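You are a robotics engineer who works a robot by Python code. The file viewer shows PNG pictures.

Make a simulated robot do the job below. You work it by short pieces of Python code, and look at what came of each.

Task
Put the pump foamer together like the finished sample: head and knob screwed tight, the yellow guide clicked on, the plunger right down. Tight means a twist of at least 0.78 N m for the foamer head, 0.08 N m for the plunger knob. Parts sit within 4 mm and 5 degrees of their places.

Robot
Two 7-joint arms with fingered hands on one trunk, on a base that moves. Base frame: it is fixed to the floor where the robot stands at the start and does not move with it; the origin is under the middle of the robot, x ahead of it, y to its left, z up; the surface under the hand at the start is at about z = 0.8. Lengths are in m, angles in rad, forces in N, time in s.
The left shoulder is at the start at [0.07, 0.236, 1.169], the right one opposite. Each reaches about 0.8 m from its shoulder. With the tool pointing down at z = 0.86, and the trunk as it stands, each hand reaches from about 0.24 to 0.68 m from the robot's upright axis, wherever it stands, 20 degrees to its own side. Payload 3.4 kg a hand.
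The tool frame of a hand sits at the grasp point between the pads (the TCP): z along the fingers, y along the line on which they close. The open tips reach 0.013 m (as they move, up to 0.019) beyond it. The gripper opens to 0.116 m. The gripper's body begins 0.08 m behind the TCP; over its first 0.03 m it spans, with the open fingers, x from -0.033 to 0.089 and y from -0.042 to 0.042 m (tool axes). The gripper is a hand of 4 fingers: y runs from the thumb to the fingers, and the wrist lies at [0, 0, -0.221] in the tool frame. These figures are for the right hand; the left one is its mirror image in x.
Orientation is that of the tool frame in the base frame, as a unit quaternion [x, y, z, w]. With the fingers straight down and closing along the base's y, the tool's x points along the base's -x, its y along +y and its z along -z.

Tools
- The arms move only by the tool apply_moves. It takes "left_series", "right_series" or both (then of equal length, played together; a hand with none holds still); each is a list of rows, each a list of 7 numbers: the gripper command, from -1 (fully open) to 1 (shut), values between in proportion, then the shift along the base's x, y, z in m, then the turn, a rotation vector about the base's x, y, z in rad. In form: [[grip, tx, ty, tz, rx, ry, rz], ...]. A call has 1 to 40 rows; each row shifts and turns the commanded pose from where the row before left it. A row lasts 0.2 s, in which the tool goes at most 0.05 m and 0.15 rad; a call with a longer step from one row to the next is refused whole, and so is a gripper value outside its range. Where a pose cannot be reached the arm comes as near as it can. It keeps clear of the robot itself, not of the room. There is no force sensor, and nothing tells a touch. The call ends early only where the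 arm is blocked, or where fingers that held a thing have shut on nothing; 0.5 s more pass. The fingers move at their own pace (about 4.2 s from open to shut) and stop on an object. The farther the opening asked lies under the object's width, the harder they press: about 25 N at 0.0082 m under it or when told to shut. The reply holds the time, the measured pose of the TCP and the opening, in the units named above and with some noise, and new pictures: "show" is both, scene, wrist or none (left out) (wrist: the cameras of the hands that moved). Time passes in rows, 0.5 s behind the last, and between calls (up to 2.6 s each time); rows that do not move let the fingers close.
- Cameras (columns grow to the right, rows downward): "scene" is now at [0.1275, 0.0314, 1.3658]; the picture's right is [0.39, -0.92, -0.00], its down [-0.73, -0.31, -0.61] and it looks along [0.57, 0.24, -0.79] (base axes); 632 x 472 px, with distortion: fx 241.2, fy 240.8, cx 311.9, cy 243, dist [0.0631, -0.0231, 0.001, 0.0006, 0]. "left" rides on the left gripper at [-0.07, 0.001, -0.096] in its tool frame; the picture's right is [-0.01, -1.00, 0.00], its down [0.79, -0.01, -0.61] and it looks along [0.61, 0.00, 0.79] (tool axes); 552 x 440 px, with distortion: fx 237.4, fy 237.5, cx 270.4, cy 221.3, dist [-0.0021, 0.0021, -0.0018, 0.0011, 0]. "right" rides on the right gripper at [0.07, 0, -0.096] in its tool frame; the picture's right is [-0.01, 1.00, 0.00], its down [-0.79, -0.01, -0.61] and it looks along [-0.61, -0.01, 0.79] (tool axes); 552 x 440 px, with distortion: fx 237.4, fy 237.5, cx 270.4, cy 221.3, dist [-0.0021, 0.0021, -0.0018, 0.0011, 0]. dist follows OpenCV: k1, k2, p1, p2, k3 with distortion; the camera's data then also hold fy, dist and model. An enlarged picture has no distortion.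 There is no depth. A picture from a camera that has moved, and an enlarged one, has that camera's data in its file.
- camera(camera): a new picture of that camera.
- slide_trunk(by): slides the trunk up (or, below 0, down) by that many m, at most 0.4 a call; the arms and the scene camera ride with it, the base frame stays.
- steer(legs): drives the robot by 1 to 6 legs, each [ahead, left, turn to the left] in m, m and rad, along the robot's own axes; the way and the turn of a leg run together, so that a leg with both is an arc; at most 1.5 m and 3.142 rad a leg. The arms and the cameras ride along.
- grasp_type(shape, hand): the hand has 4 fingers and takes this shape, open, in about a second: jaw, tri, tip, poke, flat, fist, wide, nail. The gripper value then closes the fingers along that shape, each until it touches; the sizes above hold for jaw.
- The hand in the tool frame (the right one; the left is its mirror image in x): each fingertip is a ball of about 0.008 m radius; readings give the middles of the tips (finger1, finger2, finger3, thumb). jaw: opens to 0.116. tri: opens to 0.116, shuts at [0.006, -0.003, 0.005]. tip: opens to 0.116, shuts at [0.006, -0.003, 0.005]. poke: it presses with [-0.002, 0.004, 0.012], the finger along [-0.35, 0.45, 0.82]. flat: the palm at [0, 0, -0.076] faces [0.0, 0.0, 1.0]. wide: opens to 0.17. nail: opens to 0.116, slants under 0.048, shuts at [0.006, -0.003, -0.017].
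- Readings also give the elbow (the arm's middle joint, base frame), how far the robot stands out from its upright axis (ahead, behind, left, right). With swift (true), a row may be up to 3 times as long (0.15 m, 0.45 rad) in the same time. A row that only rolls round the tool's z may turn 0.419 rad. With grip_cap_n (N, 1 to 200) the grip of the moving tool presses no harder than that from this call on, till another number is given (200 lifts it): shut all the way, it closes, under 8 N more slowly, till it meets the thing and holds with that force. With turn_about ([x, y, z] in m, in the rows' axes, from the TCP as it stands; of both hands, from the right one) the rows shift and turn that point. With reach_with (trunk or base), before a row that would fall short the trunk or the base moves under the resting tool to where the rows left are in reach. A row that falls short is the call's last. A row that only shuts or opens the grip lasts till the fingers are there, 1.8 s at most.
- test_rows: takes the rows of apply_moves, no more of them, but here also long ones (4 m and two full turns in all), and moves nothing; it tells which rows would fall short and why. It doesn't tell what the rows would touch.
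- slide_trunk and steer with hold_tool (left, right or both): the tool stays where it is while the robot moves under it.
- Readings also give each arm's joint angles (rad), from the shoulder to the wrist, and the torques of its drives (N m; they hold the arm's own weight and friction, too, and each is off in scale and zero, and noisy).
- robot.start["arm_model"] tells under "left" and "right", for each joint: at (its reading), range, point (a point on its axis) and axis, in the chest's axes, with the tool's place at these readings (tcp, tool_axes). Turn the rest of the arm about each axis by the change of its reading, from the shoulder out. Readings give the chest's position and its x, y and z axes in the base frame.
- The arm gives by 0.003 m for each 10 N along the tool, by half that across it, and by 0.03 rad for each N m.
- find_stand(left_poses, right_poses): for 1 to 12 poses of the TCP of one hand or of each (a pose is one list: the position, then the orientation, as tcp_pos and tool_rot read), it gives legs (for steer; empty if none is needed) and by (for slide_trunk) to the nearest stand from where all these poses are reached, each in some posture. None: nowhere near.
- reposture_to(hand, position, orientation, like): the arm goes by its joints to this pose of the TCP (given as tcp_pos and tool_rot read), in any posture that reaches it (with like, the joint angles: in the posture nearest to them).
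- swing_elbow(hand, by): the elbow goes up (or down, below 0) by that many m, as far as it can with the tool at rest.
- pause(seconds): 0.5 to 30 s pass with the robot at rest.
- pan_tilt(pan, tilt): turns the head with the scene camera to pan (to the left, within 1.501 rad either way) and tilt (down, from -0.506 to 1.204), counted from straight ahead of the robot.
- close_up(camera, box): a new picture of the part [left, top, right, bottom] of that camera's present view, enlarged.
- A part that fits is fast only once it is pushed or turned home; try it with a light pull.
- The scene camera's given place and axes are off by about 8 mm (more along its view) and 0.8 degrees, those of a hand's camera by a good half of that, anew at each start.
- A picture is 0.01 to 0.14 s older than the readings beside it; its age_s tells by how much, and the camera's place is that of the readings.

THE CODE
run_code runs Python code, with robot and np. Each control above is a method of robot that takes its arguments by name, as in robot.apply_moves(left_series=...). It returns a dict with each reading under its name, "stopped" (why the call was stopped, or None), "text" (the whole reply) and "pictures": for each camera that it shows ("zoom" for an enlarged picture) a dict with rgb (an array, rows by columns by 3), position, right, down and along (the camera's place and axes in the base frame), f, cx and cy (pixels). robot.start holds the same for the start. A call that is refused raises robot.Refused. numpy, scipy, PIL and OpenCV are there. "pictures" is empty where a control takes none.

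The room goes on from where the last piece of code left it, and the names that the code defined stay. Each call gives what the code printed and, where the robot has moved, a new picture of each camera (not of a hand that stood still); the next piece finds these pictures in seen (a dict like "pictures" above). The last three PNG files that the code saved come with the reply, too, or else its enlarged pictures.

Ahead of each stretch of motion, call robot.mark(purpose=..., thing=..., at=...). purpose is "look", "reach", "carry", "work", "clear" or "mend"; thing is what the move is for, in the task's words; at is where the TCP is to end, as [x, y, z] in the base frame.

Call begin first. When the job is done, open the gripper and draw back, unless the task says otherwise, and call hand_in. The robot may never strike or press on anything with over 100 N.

Request:
begin()

```text
The code runs in /workdir/runs/start0.
time_s: 0.0
left_tcp_pos: [0.3857, 0.2771, 1.1502]
left_tool_rot: [-0.001, 1.0, 0.0, 0.0]
left_width: 0.116
left_shape: jaw
left_fingertips: [[-0.0188, 0.0659, 0.0054], [0.0191, 0.0659, 0.0044], [0.0189, -0.0665, 0.0049], [-0.0197, -0.0663, 0.0054]]
left_joint angles: [-0.164, 2.265, 0.543, 1.936, -0.824, 1.58, -0.946]
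left_joint torques: [6.09, 5.35, 4.68, -3.66, 0.04, -0.04, -0.02]
left_elbow: [0.1245, 0.436, 1.3494]
right_tcp_pos: [0.3829, -0.4068, 1.204]
right_tool_rot: [0.0, 1.0, 0.001, -0.001]
right_width: 0.1159
right_shape: jaw
right_fingertips: [[0.0189, 0.0658, 0.0055], [-0.0187, 0.0655, 0.0051], [-0.0187, -0.0664, 0.0055], [0.0187, -0.0667, 0.0053]]
right_joint angles: [0.049, 2.246, 0.251, 1.632, -0.862, 1.773, 1.778]
right_joint torques: [6.34, 9.02, 4.39, -2.61, -0.1, 0.02, -0.09]
right_elbow: [0.0905, -0.4456, 1.3473]
trunk travel left (down, up): [-0.676, 0.264]
robot x, y, heading: [0.0001, 0.0009, -0.003]
stands out: [0.481, 0.263, 0.514, 0.516]
chest position: [0.002, -0.0011, 1.1695]
chest axes: [[1.0, 0.0, -0.0017], [0.0, 1.0, 0.0003], [0.0017, -0.0003, 1.0]]
head pan, tilt: [0.4, 0.908]
at 0 s; pictures: scene, right, left
```

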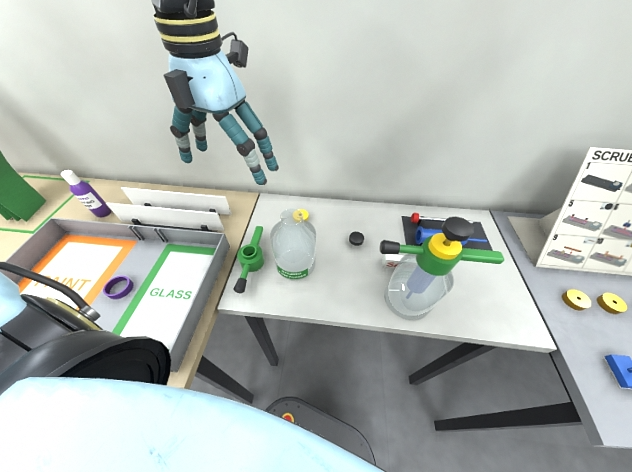

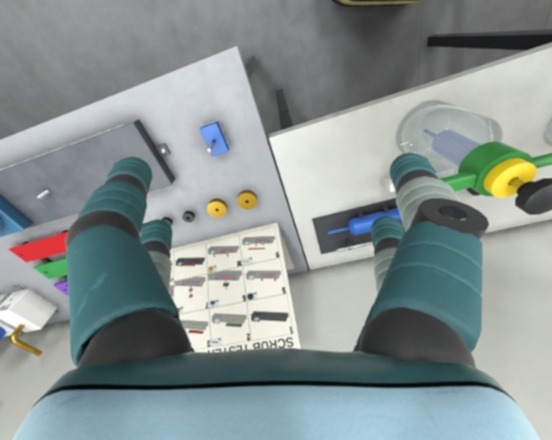

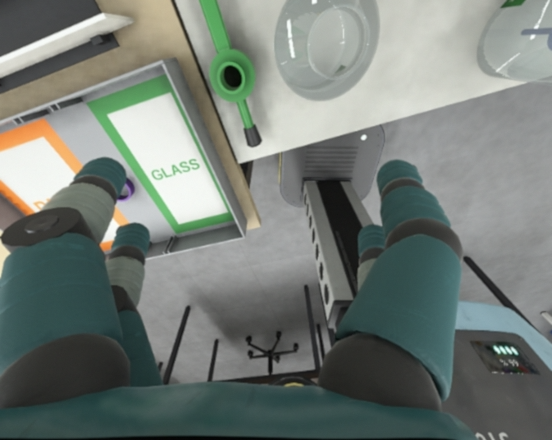

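```python
from PIL import Image
import json
print(robot.start.keys())
print(json.dumps(robot.start['arm_model']))
for k,p in robot.start['pictures'].items():
    print(k,{a:b for a,b in p.items() if a!='rgb'})
def zoom(cam,box,name):
    r=robot.close_up(camera=cam,box=box)
    p=r['pictures']['zoom']
    Image.fromarray(p['rgb']).save(name+'.png')
    print(name,p['rgb'].shape,{a:b for a,b in p.items() if a!='rgb'})
    return p
z1=zoom('scene',[220,190,340,300],'z1')
z2=zoom('scene',[370,200,510,325],'z2')
z3=zoom('scene',[330,195,440,275],'z3')
```

```text
dict_keys(['stopped', 'text', 'time_s', 'left_tcp_pos', 'left_tool_rot', 'left_width', 'left_shape', 'left_fingertips', 'left_joint angles', 'left_joint torques', 'left_elbow', 'right_tcp_pos', 'right_tool_rot', 'right_width', 'right_shape', 'right_fingertips', 'right_joint angles', 'right_joint torques', 'right_elbow', 'trunk travel left (down, up)', 'robot x, y, heading', 'stands out', 'chest position', 'chest axes', 'head pan, tilt', 'pictures', 'arm_model'])
{"left": {"at": [-0.16424, 2.26544, 0.54332, 1.93592, -0.82397, 1.5797, -0.94649], "range": [[-1.15192, 2.96706], [-0.40143, 2.56563], [-2.56563, 2.56563], [0.03491, 2.51327], [-2.86234, 2.86234], [-2.00713, 2.00713], [-3.00197, 3.00197]], "point": [[0.068, 0.1695, 0.0002], [0.068, 0.2364, 0.0001], [0.0765, 0.2995, 0.0519], [0.1224, 0.4371, 0.1801], [0.2133, 0.3976, 0.2007], [0.3809, 0.2772, 0.2031], [0.3811, 0.2772, 0.1481]], "axis": [[0.0, -1.0, 0.0003], [0.9868, 0.0, -0.1618], [-0.1036, -0.7685, -0.6315], [0.4038, 0.5477, -0.7328], [-0.812, 0.5835, -0.0114], [0.5835, 0.8121, 0.0016], [-0.0029, 0.0001, 1.0]], "slides": [false, false, false, false, false, false, false], "tcp": [0.3816, 0.2772, -0.0183], "tool_axes": [[-1.0, -0.0012, -0.0029], [-0.0012, 1.0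, -0.0001], [0.0029, -0.0001, -1.0]]}, "right": {"at": [0.04835, 2.24537, 0.25045, 1.63206, -0.86237, 1.77325, 1.77867], "range": [[-1.15192, 2.96706], [-0.40143, 2.56563], [-2.56563, 2.56563], [0.03491, 2.51327], [-2.86234, 2.86234], [-2.00713, 2.00713], [-3.00197, 3.00197]], "point": [[0.068, -0.1689, 0.0003], [0.068, -0.2358, 0.0003], [0.0654, -0.2998, 0.0515], [0.0869, -0.4449, 0.1779], [0.1807, -0.4473, 0.2159], [0.3784, -0.4055, 0.2578], [0.3786, -0.4055, 0.2028]], "axis": [[0.0, -1.0, 0.0003], [-0.9987, 0.0, -0.0501], [-0.0313, -0.7808, 0.624], [-0.2855, 0.6053, 0.743], [0.958, 0.2024, 0.2032], [-0.2066, 0.9784, -0.0007], [0.0023, -0.0003, -1.0]], "slides": [false, false, false, false, false, false, false], "tcp": [0.379, -0.4056, 0.0364], "tool_axes": [[-1.0, -0.0002, -0.0023], [-0.0002, 1.0, -0.0003], [0.0023, -0.0003, -1.0]]}}
scene {'position': array([0.1275, 0.0314, 1.3658]), 'right': array([ 3.897e-01, -9.209e-01, -9.000e-04]), 'down': array([-0.7268, -0.307 , -0.6144]), 'along': array([ 0.5656,  0.2401, -0.789 ]), 'f': 241.2, 'cx': 311.9, 'cy': 243.0, 'fy': 240.8, 'dist': array([ 0.0631, -0.0231,  0.001 ,  0.0006,  0.    ]), 'model': 'radial', 'age_s': 0.056}
right {'position': array([ 0.3162, -0.4056,  1.2997]), 'right': array([ 9.1e-03,  1.0e+00, -2.0e-04]), 'down': array([ 0.7957, -0.007 ,  0.6056]), 'along': array([ 0.6056, -0.0056, -0.7957]), 'f': 237.4, 'cx': 270.4, 'cy': 221.3, 'fy': 237.5, 'dist': array([-0.0021,  0.0021, -0.0018,  0.0011,  0.    ]), 'model': 'radial', 'age_s': 0.042}
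left {'position': array([0.4573, 0.2767, 1.2452]), 'right': array([ 9.500e-03, -9.999e-01,  7.000e-04]), 'down': array([-0.7948, -0.0072,  0.6068]), 'along': array([-0.6067, -0.0064, -0.7949]), 'f': 237.4, 'cx': 270.4, 'cy': 221.3, 'fy': 237.5, 'dist': array([-0.0021,  0.0021, -0.0018,  0.0011,  0.    ]), 'model': 'radial', 'age_s': 0.034}
z1 (472, 632, 3) {'position': array([0.1275, 0.0314, 1.3658]), 'right': array([ 3.897e-01, -9.209e-01, -9.000e-04]), 'down': array([-0.7268, -0.307 , -0.6144]), 'along': array([ 0.5656,  0.2401, -0.789 ]), 'f': 1038.4, 'cx': 451.7, 'cy': 227.8, 'age_s': 0.056}
z2 (472, 632, 3) {'position': array([0.1275, 0.0314, 1.3658]), 'right': array([ 3.897e-01, -9.209e-01, -9.000e-04]), 'down': array([-0.7268, -0.307 , -0.6144]), 'along': array([ 0.5656,  0.2401, -0.789 ]), 'f': 918.2, 'cx': -158.7, 'cy': 163.0, 'age_s': 0.056}
z3 (472, 632, 3) {'position': array([0.1275, 0.0314, 1.3658]), 'right': array([ 3.897e-01, -9.209e-01, -9.000e-04]), 'down': array([-0.7268, -0.307 , -0.6144]), 'along': array([ 0.5656,  0.2401, -0.789 ]), 'f': 1411.9, 'cx': -105.8, 'cy': 282.9, 'age_s': 0.056}
at 0 s; pictures: z1.png, z2.png, z3.png
```

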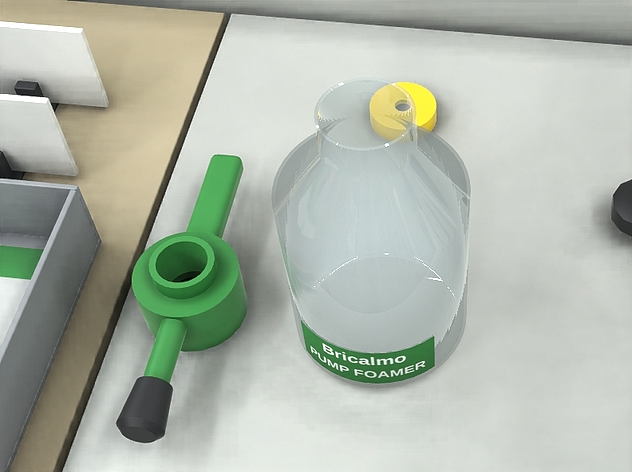

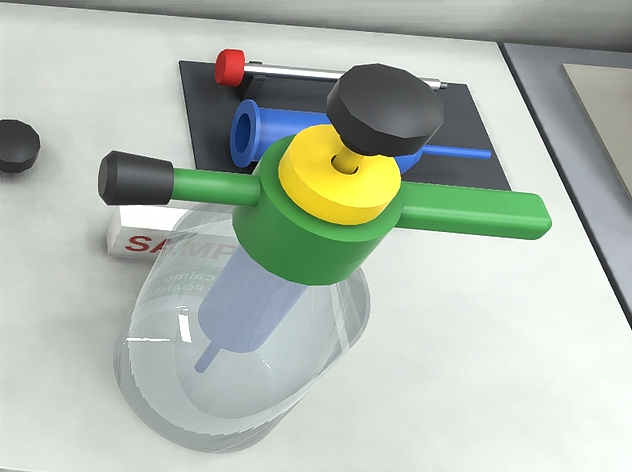

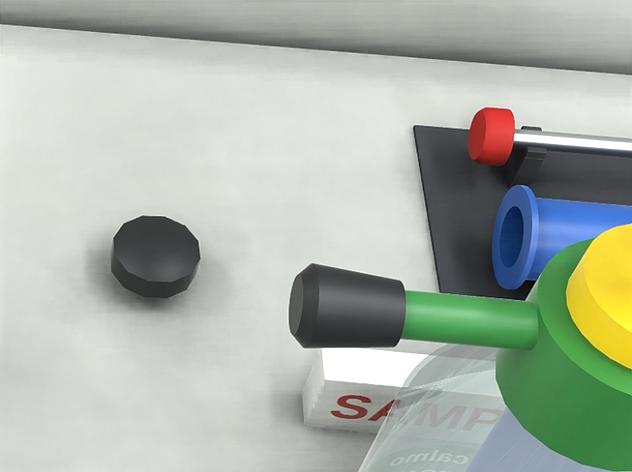

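```python
z4=zoom('right',[300,150,440,260],'z4')
z5=zoom('right',[390,90,552,230],'z5')
z6=zoom('scene',[400,200,500,265],'z6')
```

```text
z4 (443, 552, 3) {'position': array([ 0.3162, -0.4056,  1.2997]), 'right': array([ 9.1e-03,  1.0e+00, -2.0e-04]), 'down': array([ 0.7957, -0.007 ,  0.6056]), 'along': array([ 0.6056, -0.0056, -0.7957]), 'f': 937.0, 'cx': -116.6, 'cy': 285.0, 'age_s': 0.042}
z5 (443, 552, 3) {'position': array([ 0.3162, -0.4056,  1.2997]), 'right': array([ 9.1e-03,  1.0e+00, -2.0e-04]), 'down': array([ 0.7957, -0.007 ,  0.6056]), 'along': array([ 0.6056, -0.0056, -0.7957]), 'f': 751.3, 'cx': -340.6, 'cy': 413.5, 'age_s': 0.042}
z6 (472, 632, 3) {'position': array([0.1275, 0.0314, 1.3658]), 'right': array([ 3.897e-01, -9.209e-01, -9.000e-04]), 'down': array([-0.7268, -0.307 , -0.6144]), 'along': array([ 0.5656,  0.2401, -0.789 ]), 'f': 1597.1, 'cx': -577.6, 'cy': 305.1, 'age_s': 0.056}
at 0 s; pictures: z4.png, z5.png, z6.png
```

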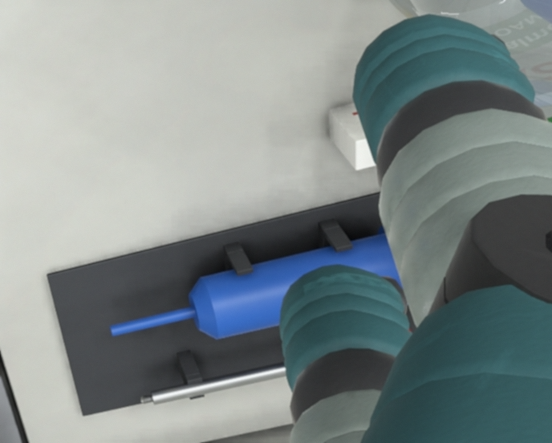

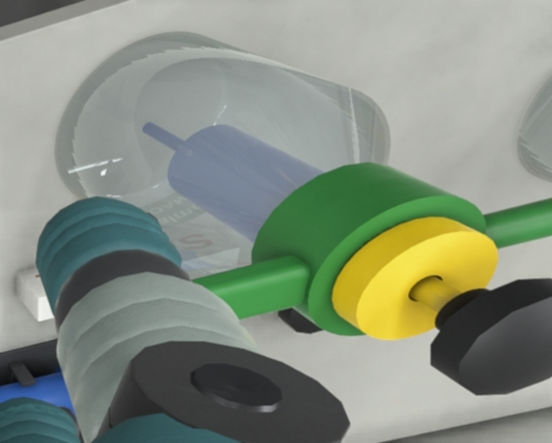

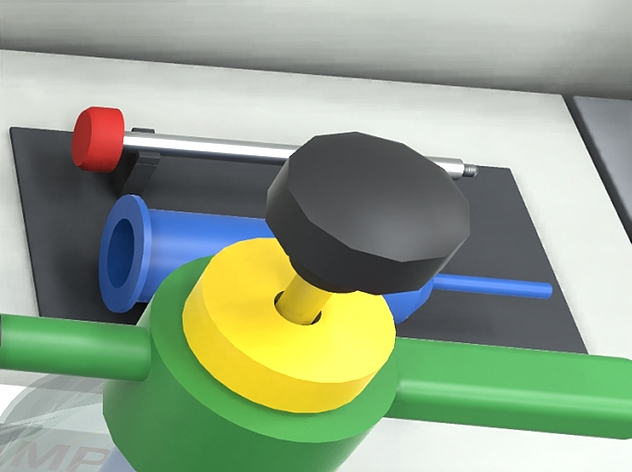

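```python
z7=zoom('left',[180,0,300,160],'z7')
z8=zoom('left',[260,0,400,110],'z8')
z9=zoom('left',[440,0,552,100],'z9')
```

```text
z7 (443, 552, 3) {'position': array([0.4573, 0.2767, 1.2452]), 'right': array([ 9.500e-03, -9.999e-01,  7.000e-04]), 'down': array([-0.7948, -0.0072,  0.6068]), 'along': array([-0.6067, -0.0064, -0.7949]), 'f': 661.1, 'cx': 360.8, 'cy': 613.1, 'age_s': 0.034}
z8 (443, 552, 3) {'position': array([0.4573, 0.2767, 1.2452]), 'right': array([ 9.500e-03, -9.999e-01,  7.000e-04]), 'down': array([-0.7948, -0.0072,  0.6068]), 'along': array([-0.6067, -0.0064, -0.7949]), 'f': 937.5, 'cx': 41.7, 'cy': 874.8, 'age_s': 0.034}
z9 (443, 552, 3) {'position': array([0.4573, 0.2767, 1.2452]), 'right': array([ 9.500e-03, -9.999e-01,  7.000e-04]), 'down': array([-0.7948, -0.0072,  0.6068]), 'along': array([-0.6067, -0.0064, -0.7949]), 'f': 1055.5, 'cx': -702.1, 'cy': 975.4, 'age_s': 0.034}
at 0 s; pictures: z7.png, z8.png, z9.png
```

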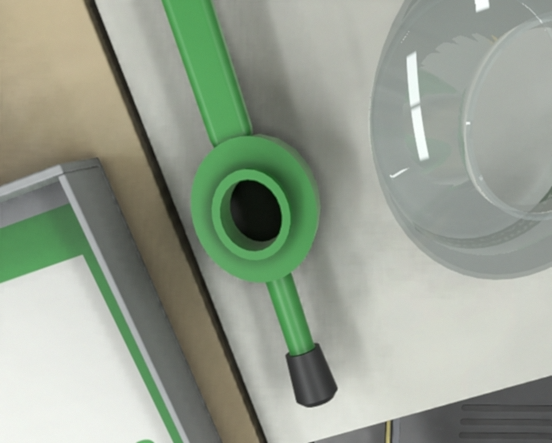

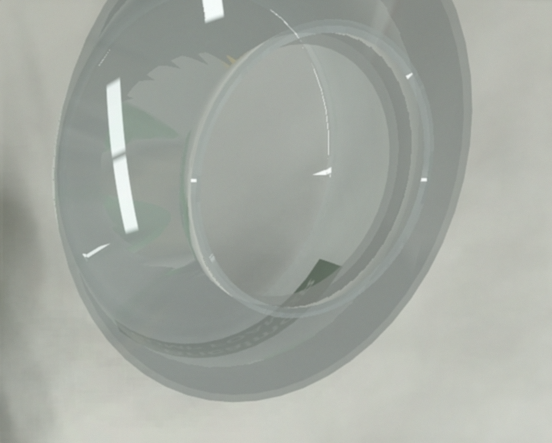

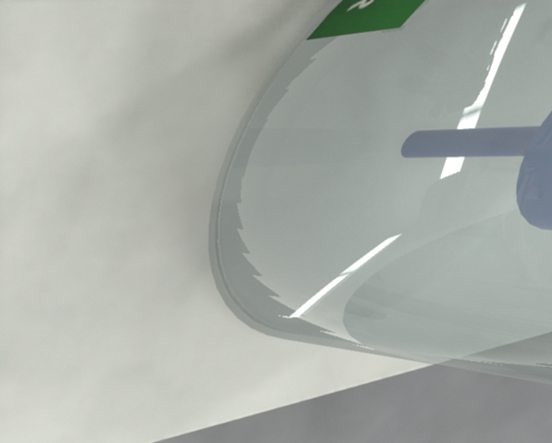

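```python
import cv2
from scipy.spatial.transform import Rotation as R
from scipy.optimize import least_squares
np.set_printoptions(precision=4,suppress=True,linewidth=160)
def Kd(p):
    K=np.array([[p['f'],0,p['cx']],[0,p.get('fy',p['f']),p['cy']],[0,0,1.]])
    d=np.array(p.get('dist',np.zeros(5)),float)
    return K,d
def Rc(p):
    M=np.stack([p['right'],p['down'],p['along']],1)
    u,s,vt=np.linalg.svd(M); return u@vt
def ray(p,uv):
    K,d=Kd(p)
    n=cv2.undistortPoints(np.array([[uv]],float),K,d)[0,0]
    v=Rc(p)@np.array([n[0],n[1],1.]); return np.array(p['position'],float),v/np.linalg.norm(v)
def onz(p,uv,z):
    o,v=ray(p,uv); return o+v*(z-o[2])/v[2]
def proj(p,X):
    X=np.atleast_2d(np.array(X,float)); K,d=Kd(p)
    c=(X-p['position'])@Rc(p)
    uv,_=cv2.projectPoints(c,np.zeros(3),np.zeros(3),K,d); return uv[:,0,:]
def tri(*obs):
    A=np.zeros((3,3));b=np.zeros(3);rs=[]
    for p,uv in obs:
        o,v=ray(p,uv); M=np.eye(3)-np.outer(v,v); A+=M;b+=M@o; rs.append((o,M))
    X=np.linalg.solve(A,b)
    return X,[round(float(np.linalg.norm(M@(X-o))),4) for o,M in rs]
S0=robot.start['pictures']['scene'];R0=robot.start['pictures']['right'];L0=robot.start['pictures']['left']
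print('table FL corner',tri((S0,(218,309)),(L0,(238,163))))
print('table FR corner',tri((S0,(556,349)),(R0,(270,137))))
print('table BR corner',tri((S0,(489,210)),(R0,(309,270))))
print('head top',tri((z1,(182,259)),(z7,(250,213))))
print('dip tip',tri((z6,(550,290)),(z4,(112,330))))
print('rod tip',tri((z6,(477,171)),(z4,(141,401))))
print('mat BR corner',tri((z6,(510,168)),(z4,(83,415))))
print('sample dip tip',tri((z2,(199,369)),(z5,(146,126)),(z9,(405,146))))
print('sample guide hole',tri((z2,(345,162)),(z5,(426,289))))
for n,uv in dict(FL=(218,309),FR=(556,349),BR=(489,210),BL=(260,193)).items(): print(n,onz(S0,uv,0.8))
print('guide',onz(z1,(403,105),0.815),'knob',onz(z3,(156,248),0.825))
```

```text
table FL corner (array([0.2591, 0.3395, 0.7915]), [0.0007, 0.0007])
table FR corner (array([ 0.4846, -0.4078,  0.7768]), [0.001, 0.001])
table BR corner (array([ 0.9177, -0.2842,  0.7737]), [0.0014, 0.0014])
head top (array([0.4132, 0.3341, 0.8451]), [0.0005, 0.0005])
dip tip (array([ 0.7245, -0.2552,  0.8144]), [0.0005, 0.0005])
rod tip (array([ 0.7913, -0.225 ,  0.8133]), [0.0013, 0.0013])
mat BR corner (array([ 0.8388, -0.2554,  0.7803]), [0.0009, 0.0009])
sample dip tip (array([ 0.4669, -0.0881,  0.7982]), [0.0046, 0.0025, 0.0033])
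sample guide hole (array([ 0.4694, -0.0853,  1.0182]), [0.0014, 0.0014])
FL [0.2574 0.3343 0.8   ]
FR [ 0.4715 -0.3904  0.8   ]
BR [ 0.8804 -0.2699  0.8   ]
BL [0.6682 0.4596 0.8   ]
guide [0.6144 0.2772 0.815 ] knob [0.5857 0.0851 0.825 ]
at 0 s; pictures: none, as the robot has not moved
```

```python
def zc(cam,c,name,k=6,up=2,quiet=True):
    W,H=(632,472) if cam=='scene' else (552,440)
    w,h=W/k,H/k
    l=min(max(c[0]-w/2,0),W-w);t=min(max(c[1]-h/2,0),H-h)
    r=robot.close_up(camera=cam,box=[int(round(l)),int(round(t)),int(round(l+w)),int(round(t+h))])
    p=r['pictures']['zoom']; p['reply']={a:b for a,b in r.items() if a!='pictures'}
    if name: show(p,name,up=up)
    return p
def show(p,name,curves=(),pts=(),up=2):
    im=cv2.resize(np.ascontiguousarray(p['rgb']),None,fx=up,fy=up,interpolation=cv2.INTER_CUBIC)
    for c in curves:
        uv=(proj(p,c)+0.5)*up-0.5
        for q in uv:
            if abs(q).max()<1e4: cv2.circle(im,(int(round(q[0])),int(round(q[1]))),1,(255,0,255),-1)
    for X in pts:
        q=(proj(p,X)[0]+0.5)*up-0.5
        if abs(q).max()<1e4: cv2.drawMarker(im,(int(round(q[0])),int(round(q[1]))),(255,0,0),cv2.MARKER_CROSS,12,1)
    Image.fromarray(im).save(name+'.png')
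a1=zc('scene',(294,245),'a1',k=5.5)
a2=zc('scene',(250,259),'a2',k=6)
a3=zc('scene',(225,150),'a3',k=5)
print(a1['reply'].keys())
```

```text
dict_keys(['stopped', 'text', '5.50 times; it has an f, cx and cy of its own'])
at 0 s; pictures: a1.png, a2.png, a3.png
```

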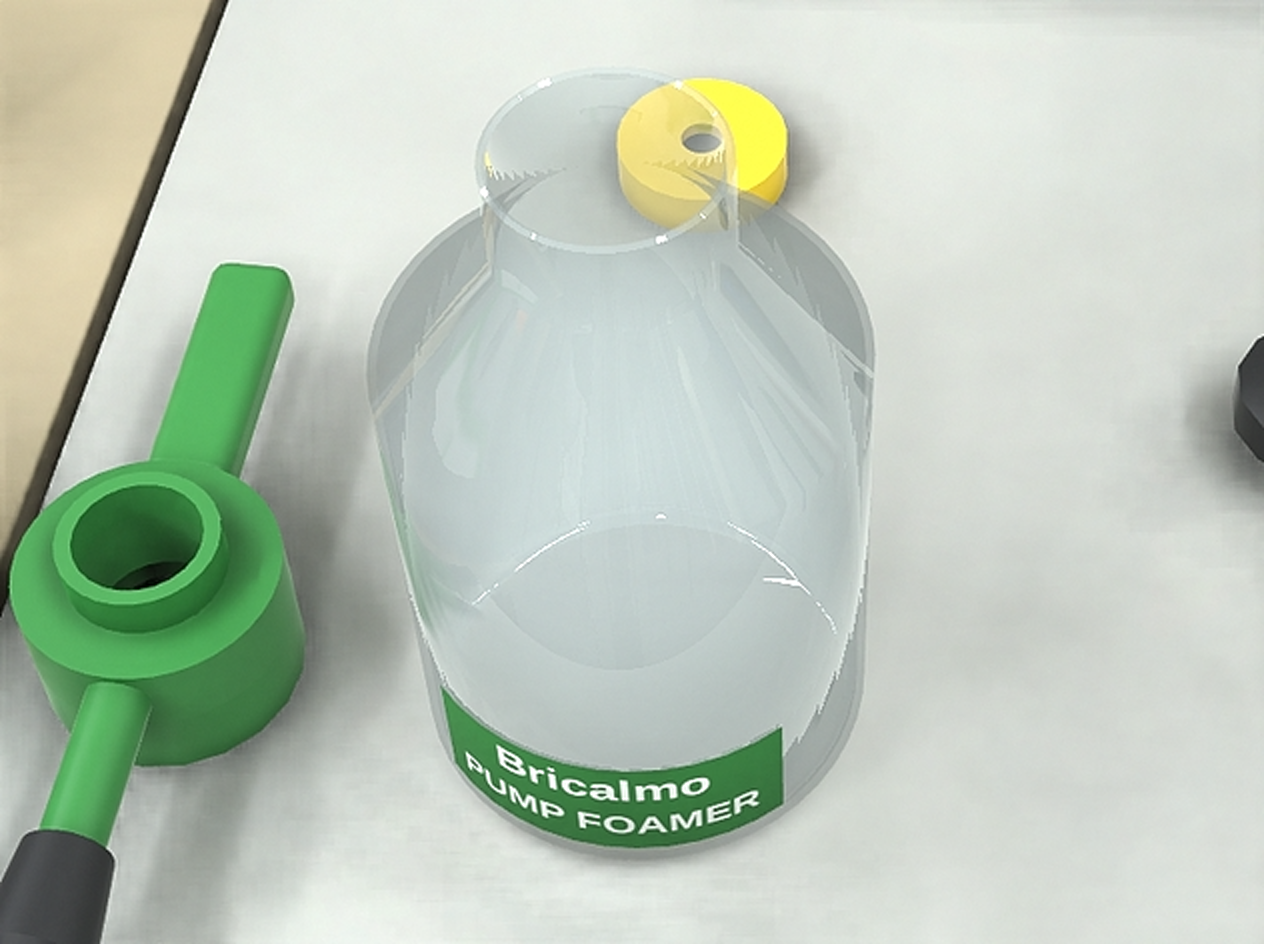

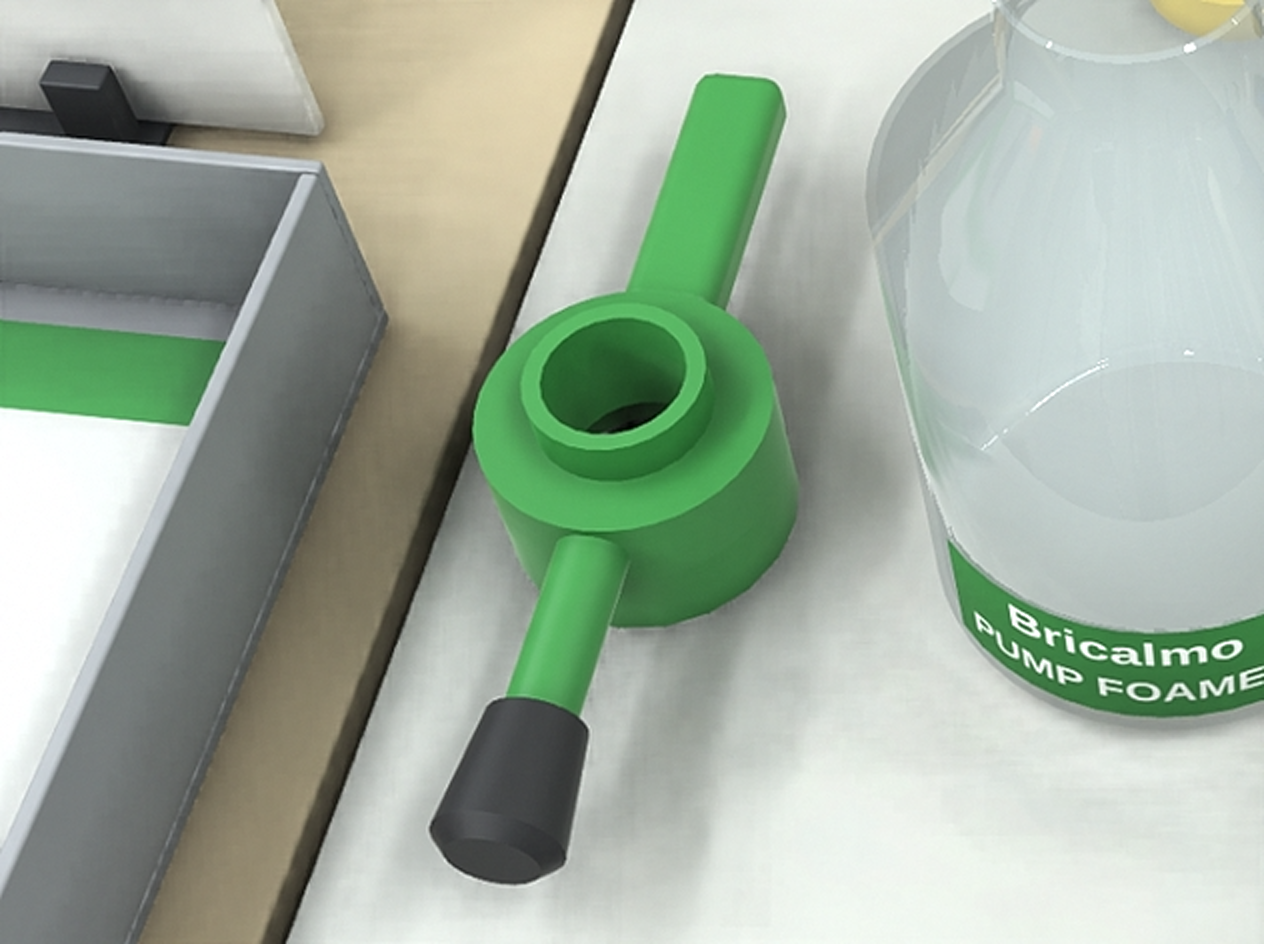

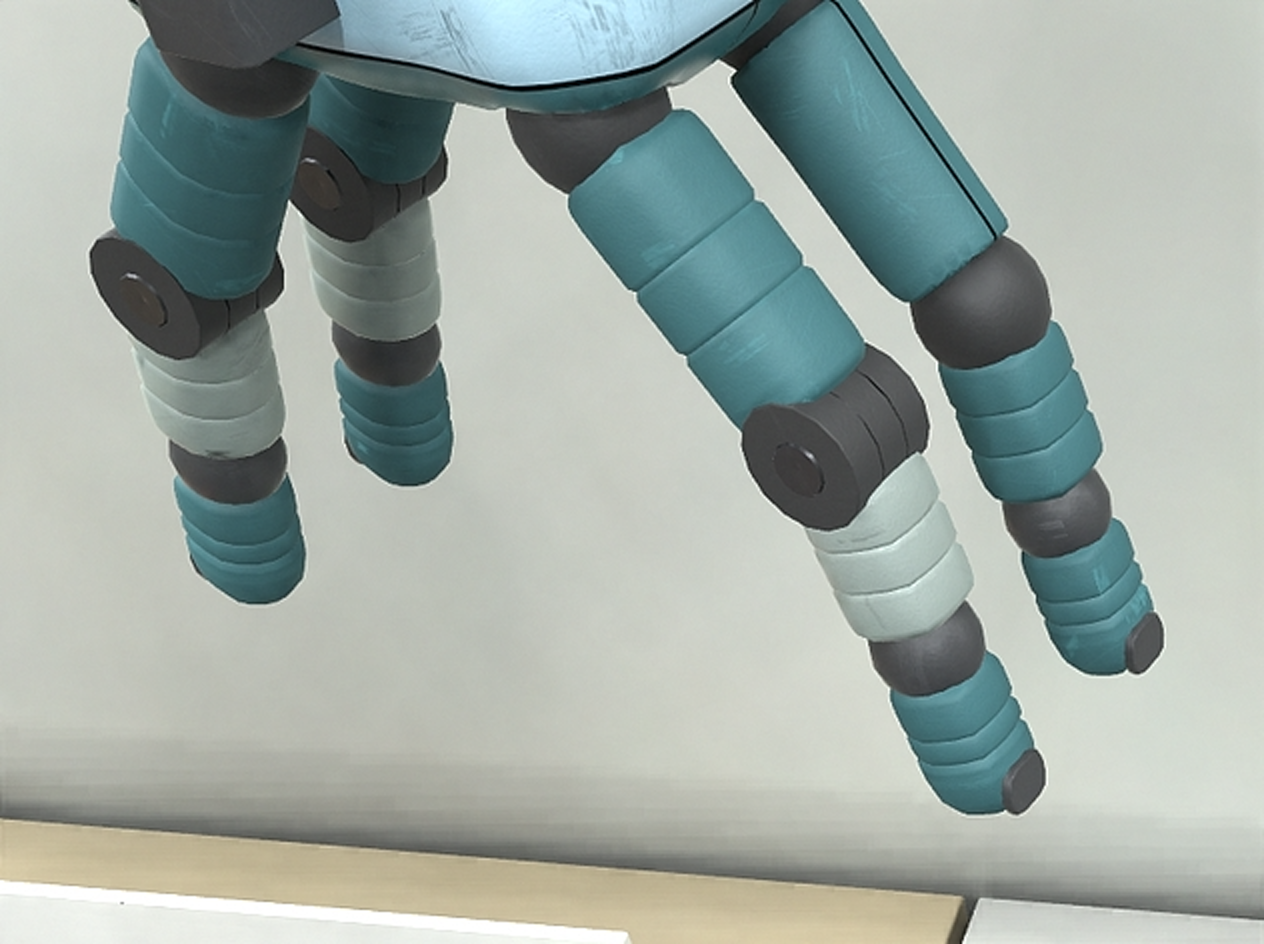

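```python
ST=dict(robot.start)
def pose(h,s=None):
    s=s or ST
    return np.array(s[h+'_tcp_pos'],float),R.from_quat(s[h+'_tool_rot']).as_matrix()
def tips(h,s=None):
    s=s or ST
    p,M=pose(h,s); return np.array(s[h+'_fingertips'])@M.T+p
def circ(c,r,n=(0,0,1),N=60):
    n=np.array(n,float);n/=np.linalg.norm(n)
    a=np.cross(n,[1,0,0]) if abs(n[0])<0.9 else np.cross(n,[0,1,0]); a/=np.linalg.norm(a); b=np.cross(n,a)
    t=np.linspace(0,2*np.pi,N,endpoint=False)
    return np.array(c)+r*(np.outer(np.cos(t),a)+np.outer(np.sin(t),b))
def ball(p,c,r): return circ(c,r,np.array(c)-p['position'],40)
show(a3,'o1',[ball(a3,t,0.008) for t in tips('left')],tips('left'))
show(L0,'o2',[ball(L0,t,0.008) for t in tips('left')],tips('left'))
show(R0,'o3',[ball(R0,t,0.008) for t in tips('right')],tips('right'))
print(ST['left_tool_rot'],ST['right_tool_rot'])
```

```text
[-0.001, 1.0, 0.0, 0.0] [0.0, 1.0, 0.001, -0.001]
at 0 s; pictures: o1.png, o2.png, o3.png
```

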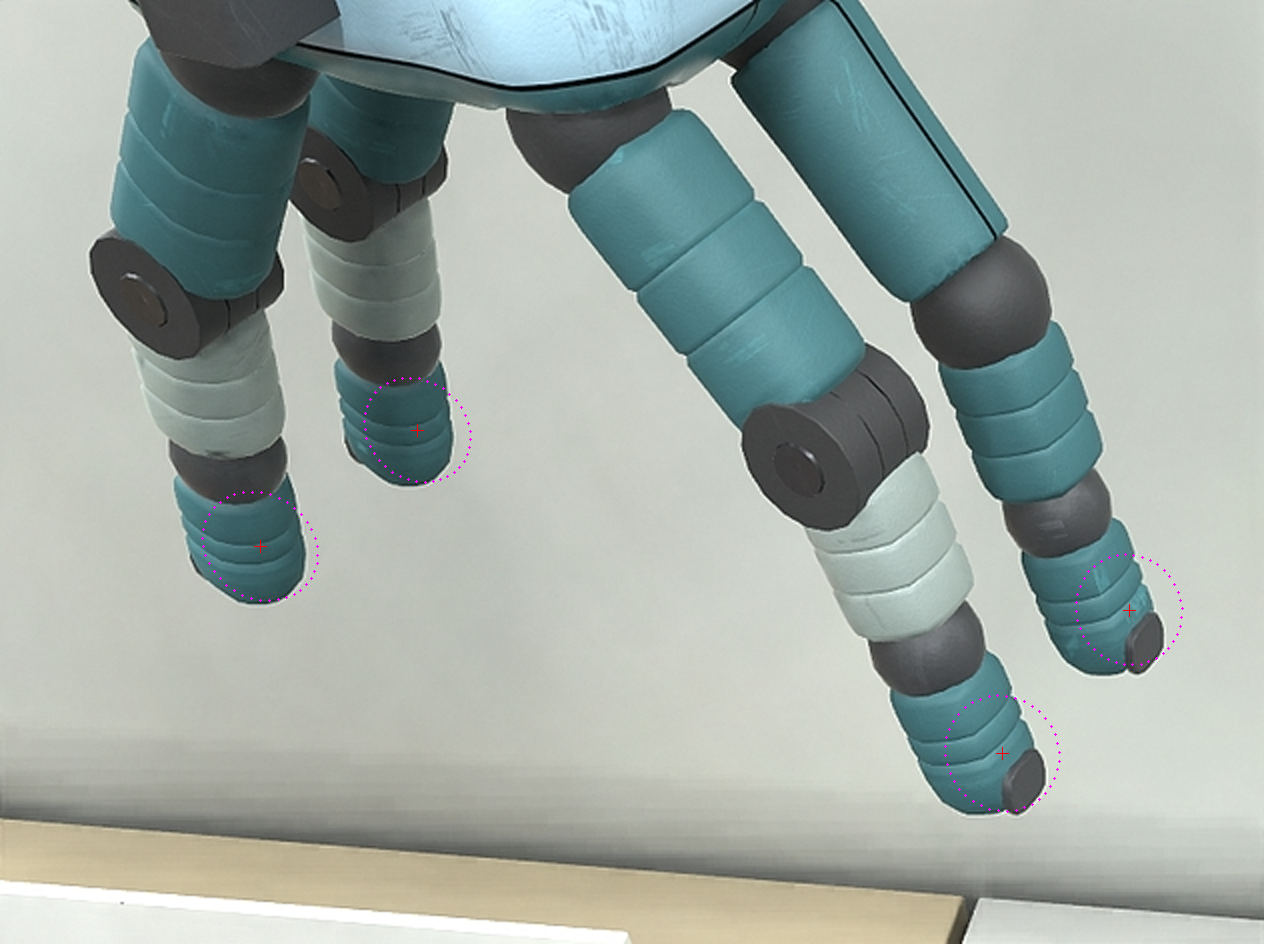

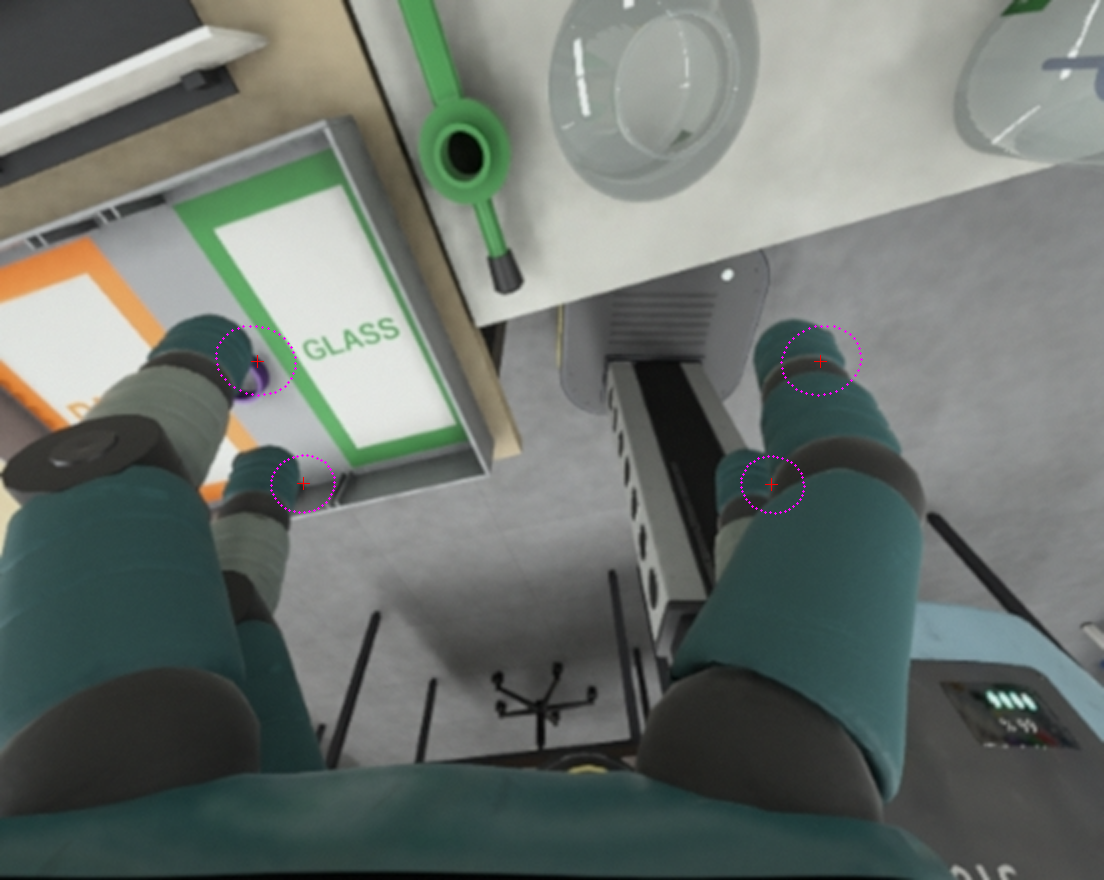

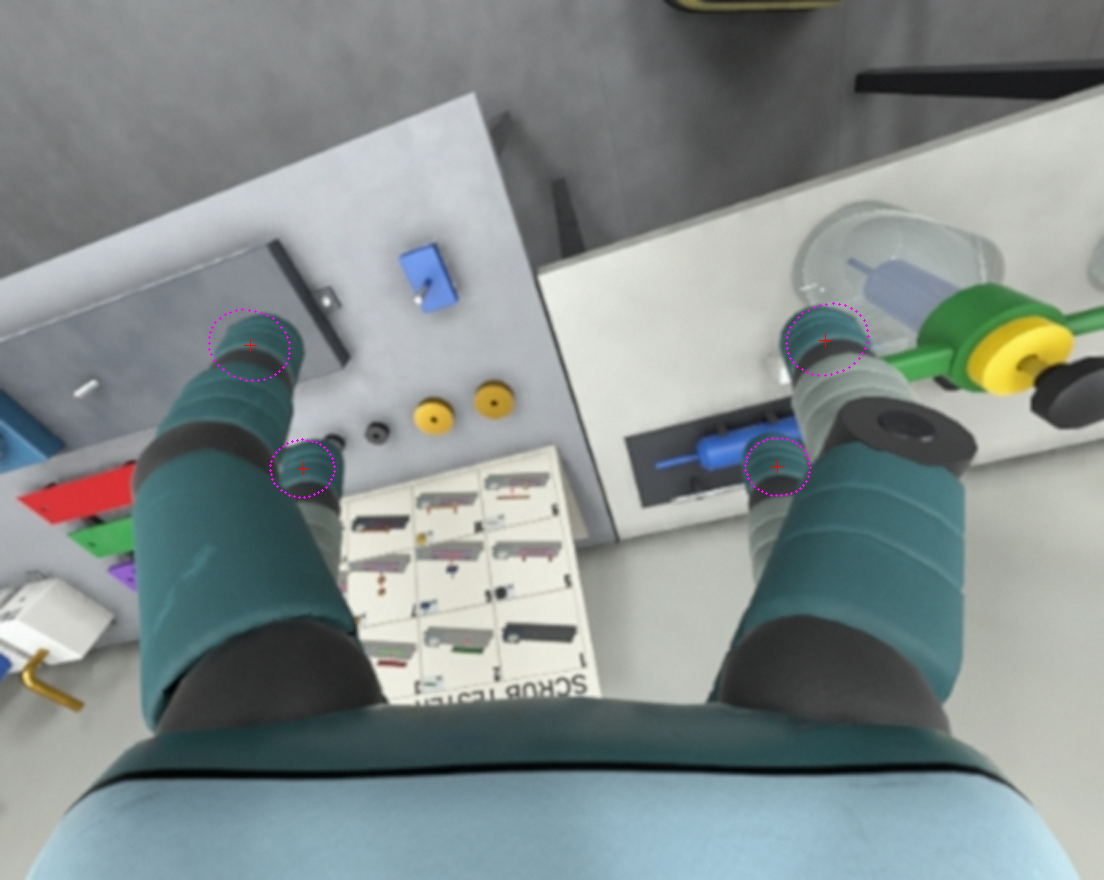

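```python
_zc=zc
def zc(cam,c,name=None,k=6,up=2):
    p=_zc(cam,c,name,k,up); p['cam']=cam; return p
for p in (S0,z1,z2,z3,z6,a1,a2,a3): p['cam']='scene'
for p in (R0,z4,z5): p['cam']='right'
for p in (L0,z7,z8,z9): p['cam']='left'
def mosaic(ps,name,cols=2):
    ims=[np.ascontiguousarray(p['rgb'] if isinstance(p,dict) else p) for p in ps]
    H=max(i.shape[0] for i in ims);W=max(i.shape[1] for i in ims)
    rows=(len(ims)+cols-1)//cols
    M=np.zeros((rows*H,cols*W,3),np.uint8)
    for k,i in enumerate(ims): M[(k//cols)*H:(k//cols)*H+i.shape[0],(k%cols)*W:(k%cols)*W+i.shape[1]]=i
    Image.fromarray(M).save(name+'.png'); print(name,'tile',W,H)
FL=[zc('left',c) for c in [(102,178),(397,178),(130,238),(373,240)]]
FR=[zc('right',c) for c in [(130,175),(412,172),(156,235),(388,233)]]
mosaic(FL,'m1');mosaic(FR,'m2')
```

```text
m1 tile 552 443
m2 tile 552 443
at 0 s; pictures: m1.png, m2.png
```

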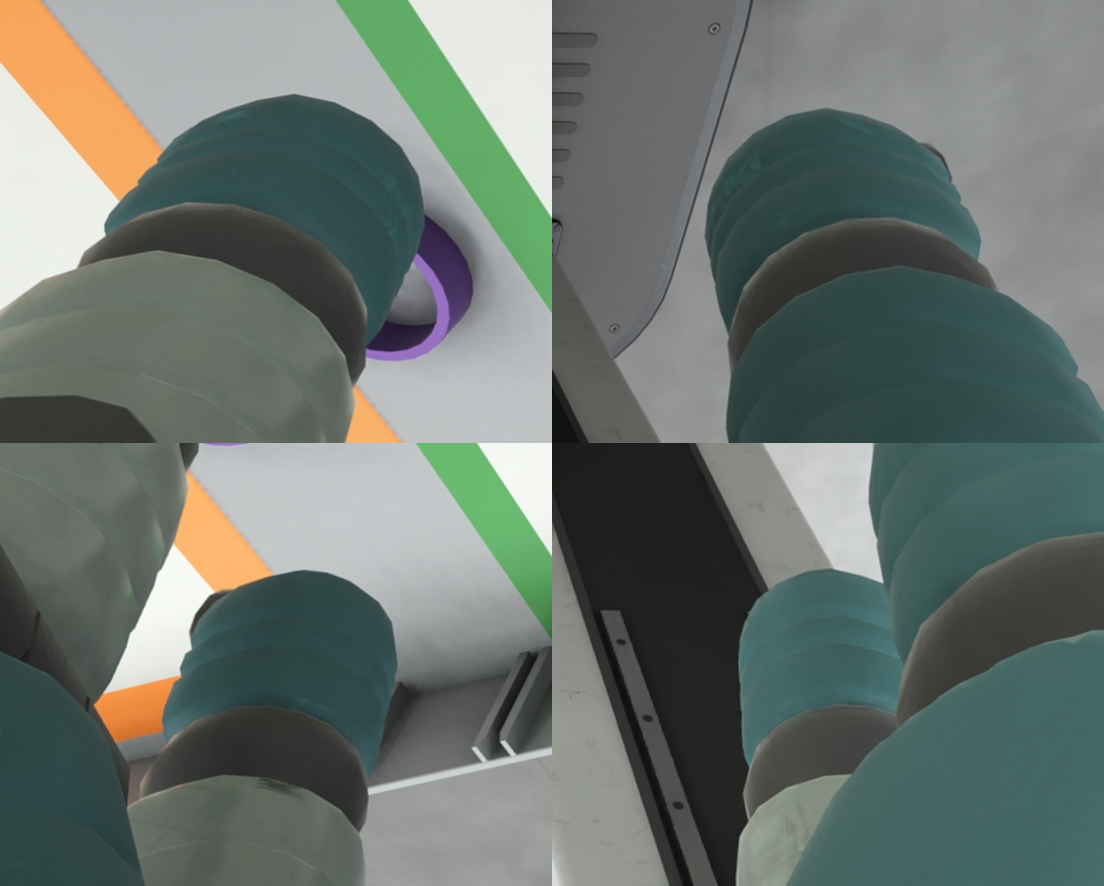

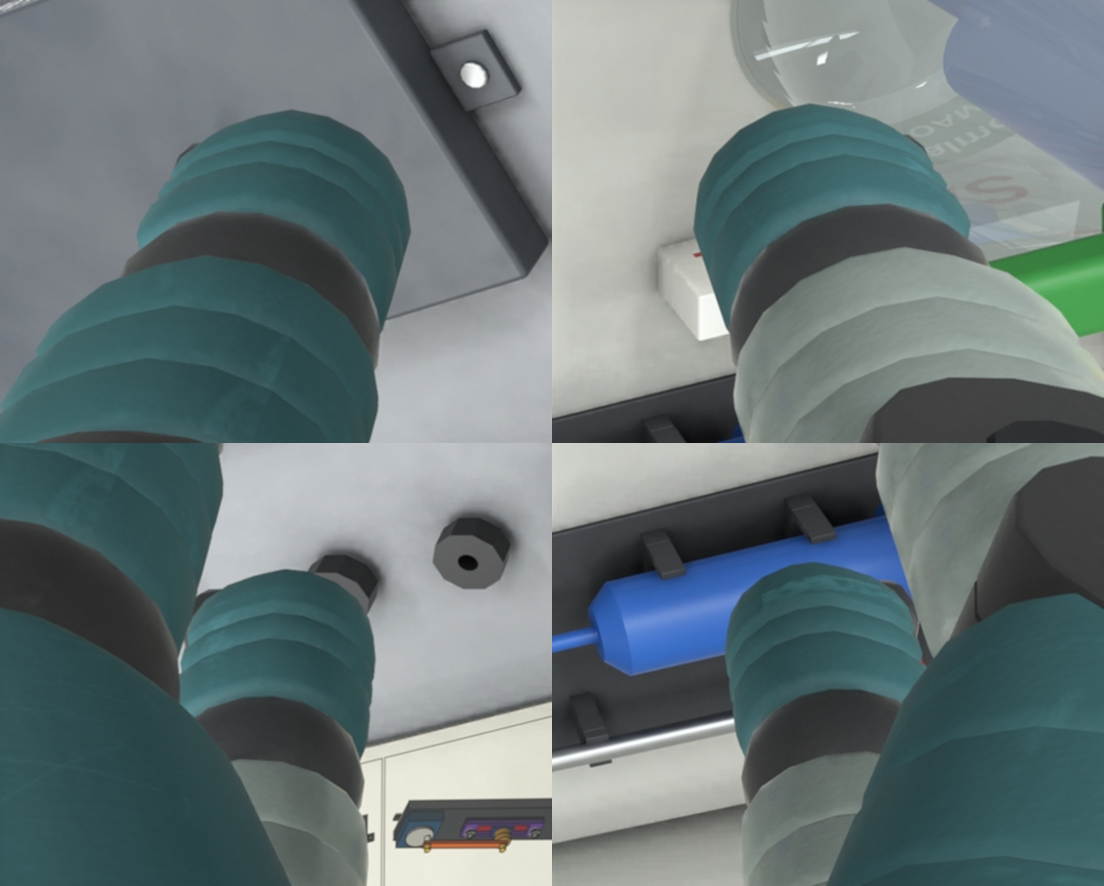

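```python
b1=zc('left',(233,78),'b1'); b2=zc('left',(335,42),'b2',k=5); b3=zc('left',(250,140),'b3')
```

```text
at 0 s; pictures: b1.png, b2.png, b3.png
```

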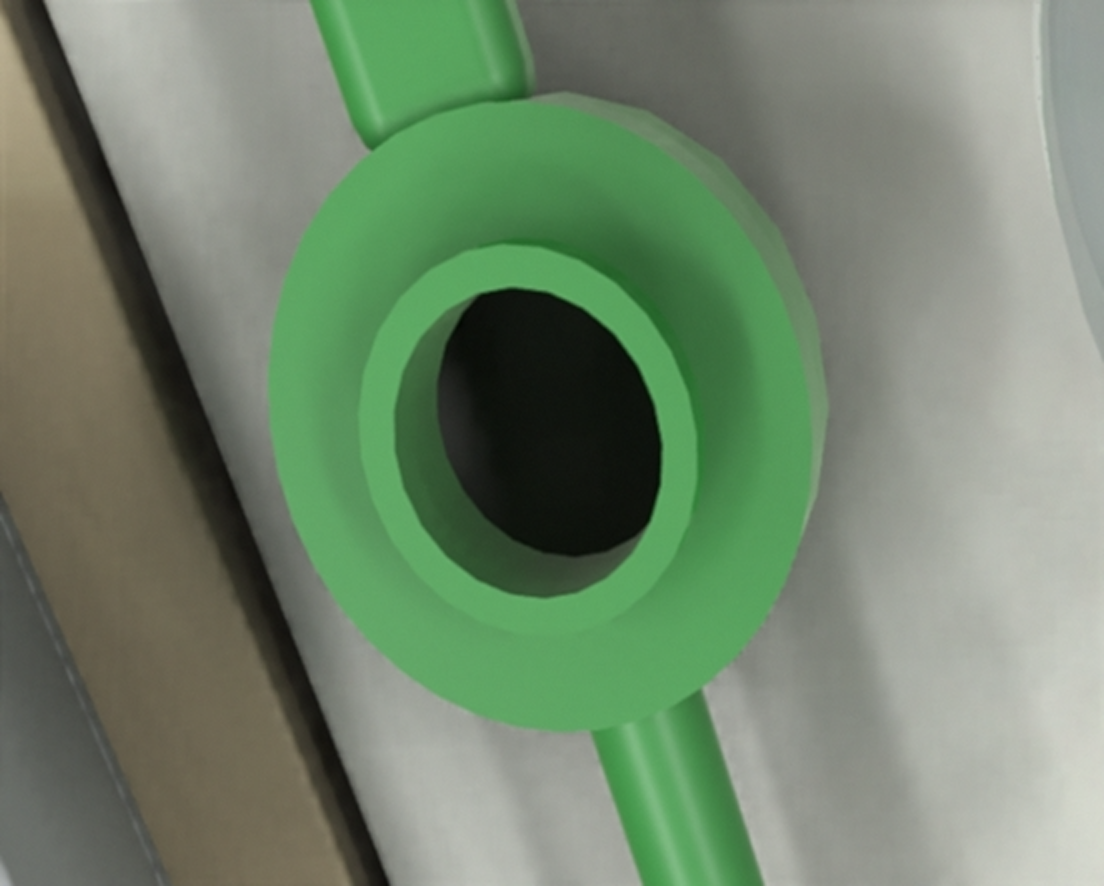

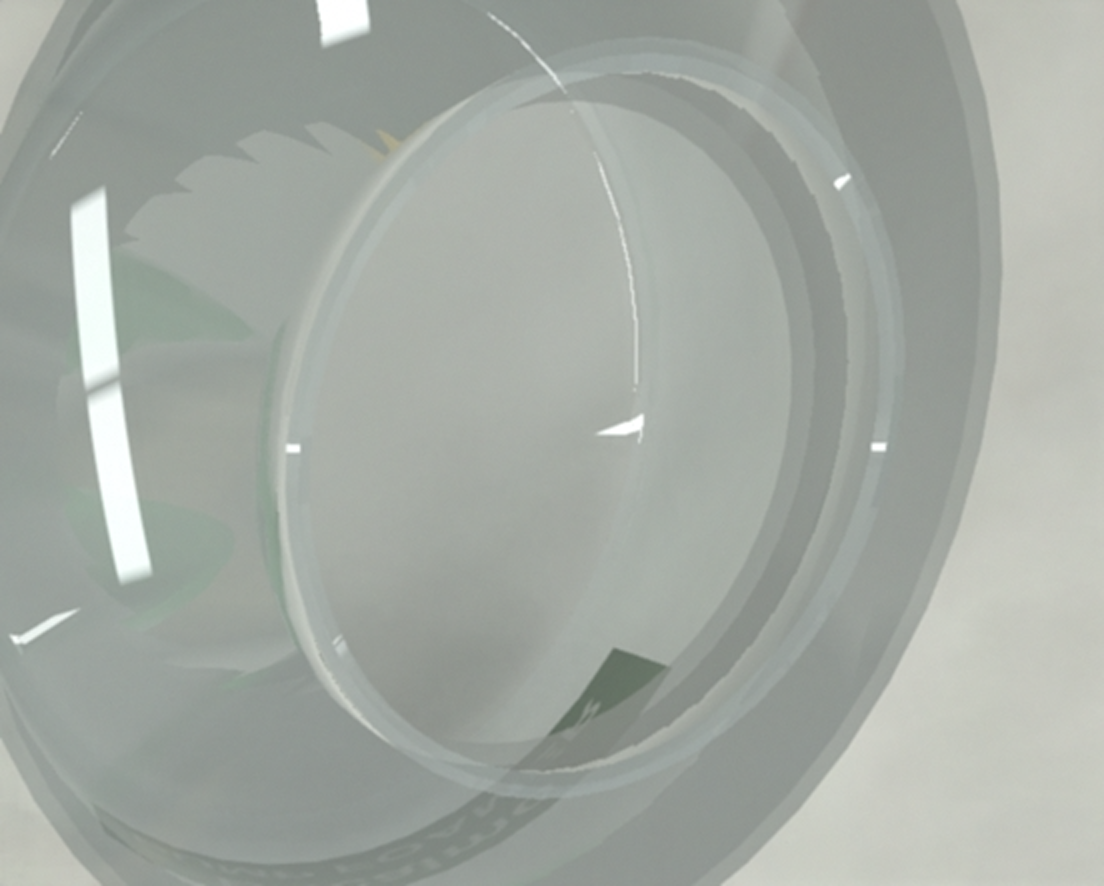

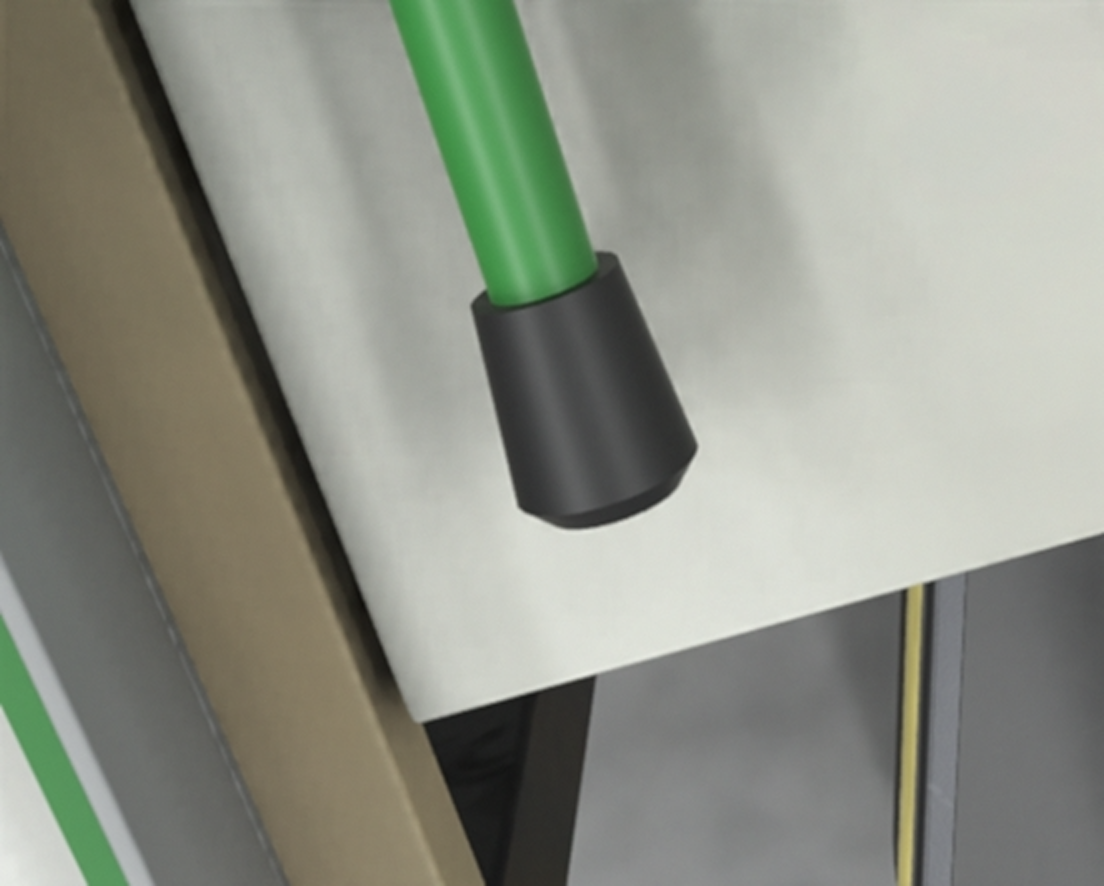

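```python
c1=[zc('right',c) for c in [(250,137),(232,204),(335,243),(515,185)]]
c2=[zc('scene',c) for c in [(580,355),(590,300),(480,228),(200,300)]]
mosaic(c1,'m1');mosaic(c2,'m2')
c3=[zc('left',c) for c in [(200,205),(135,95)]]+[zc('scene',c) for c in [(190,255),(145,330)]]
mosaic(c3,'m3')
```

```text
m1 tile 552 443
m2 tile 632 472
m3 tile 632 472
at 0 s; pictures: m1.png, m2.png, m3.png
```

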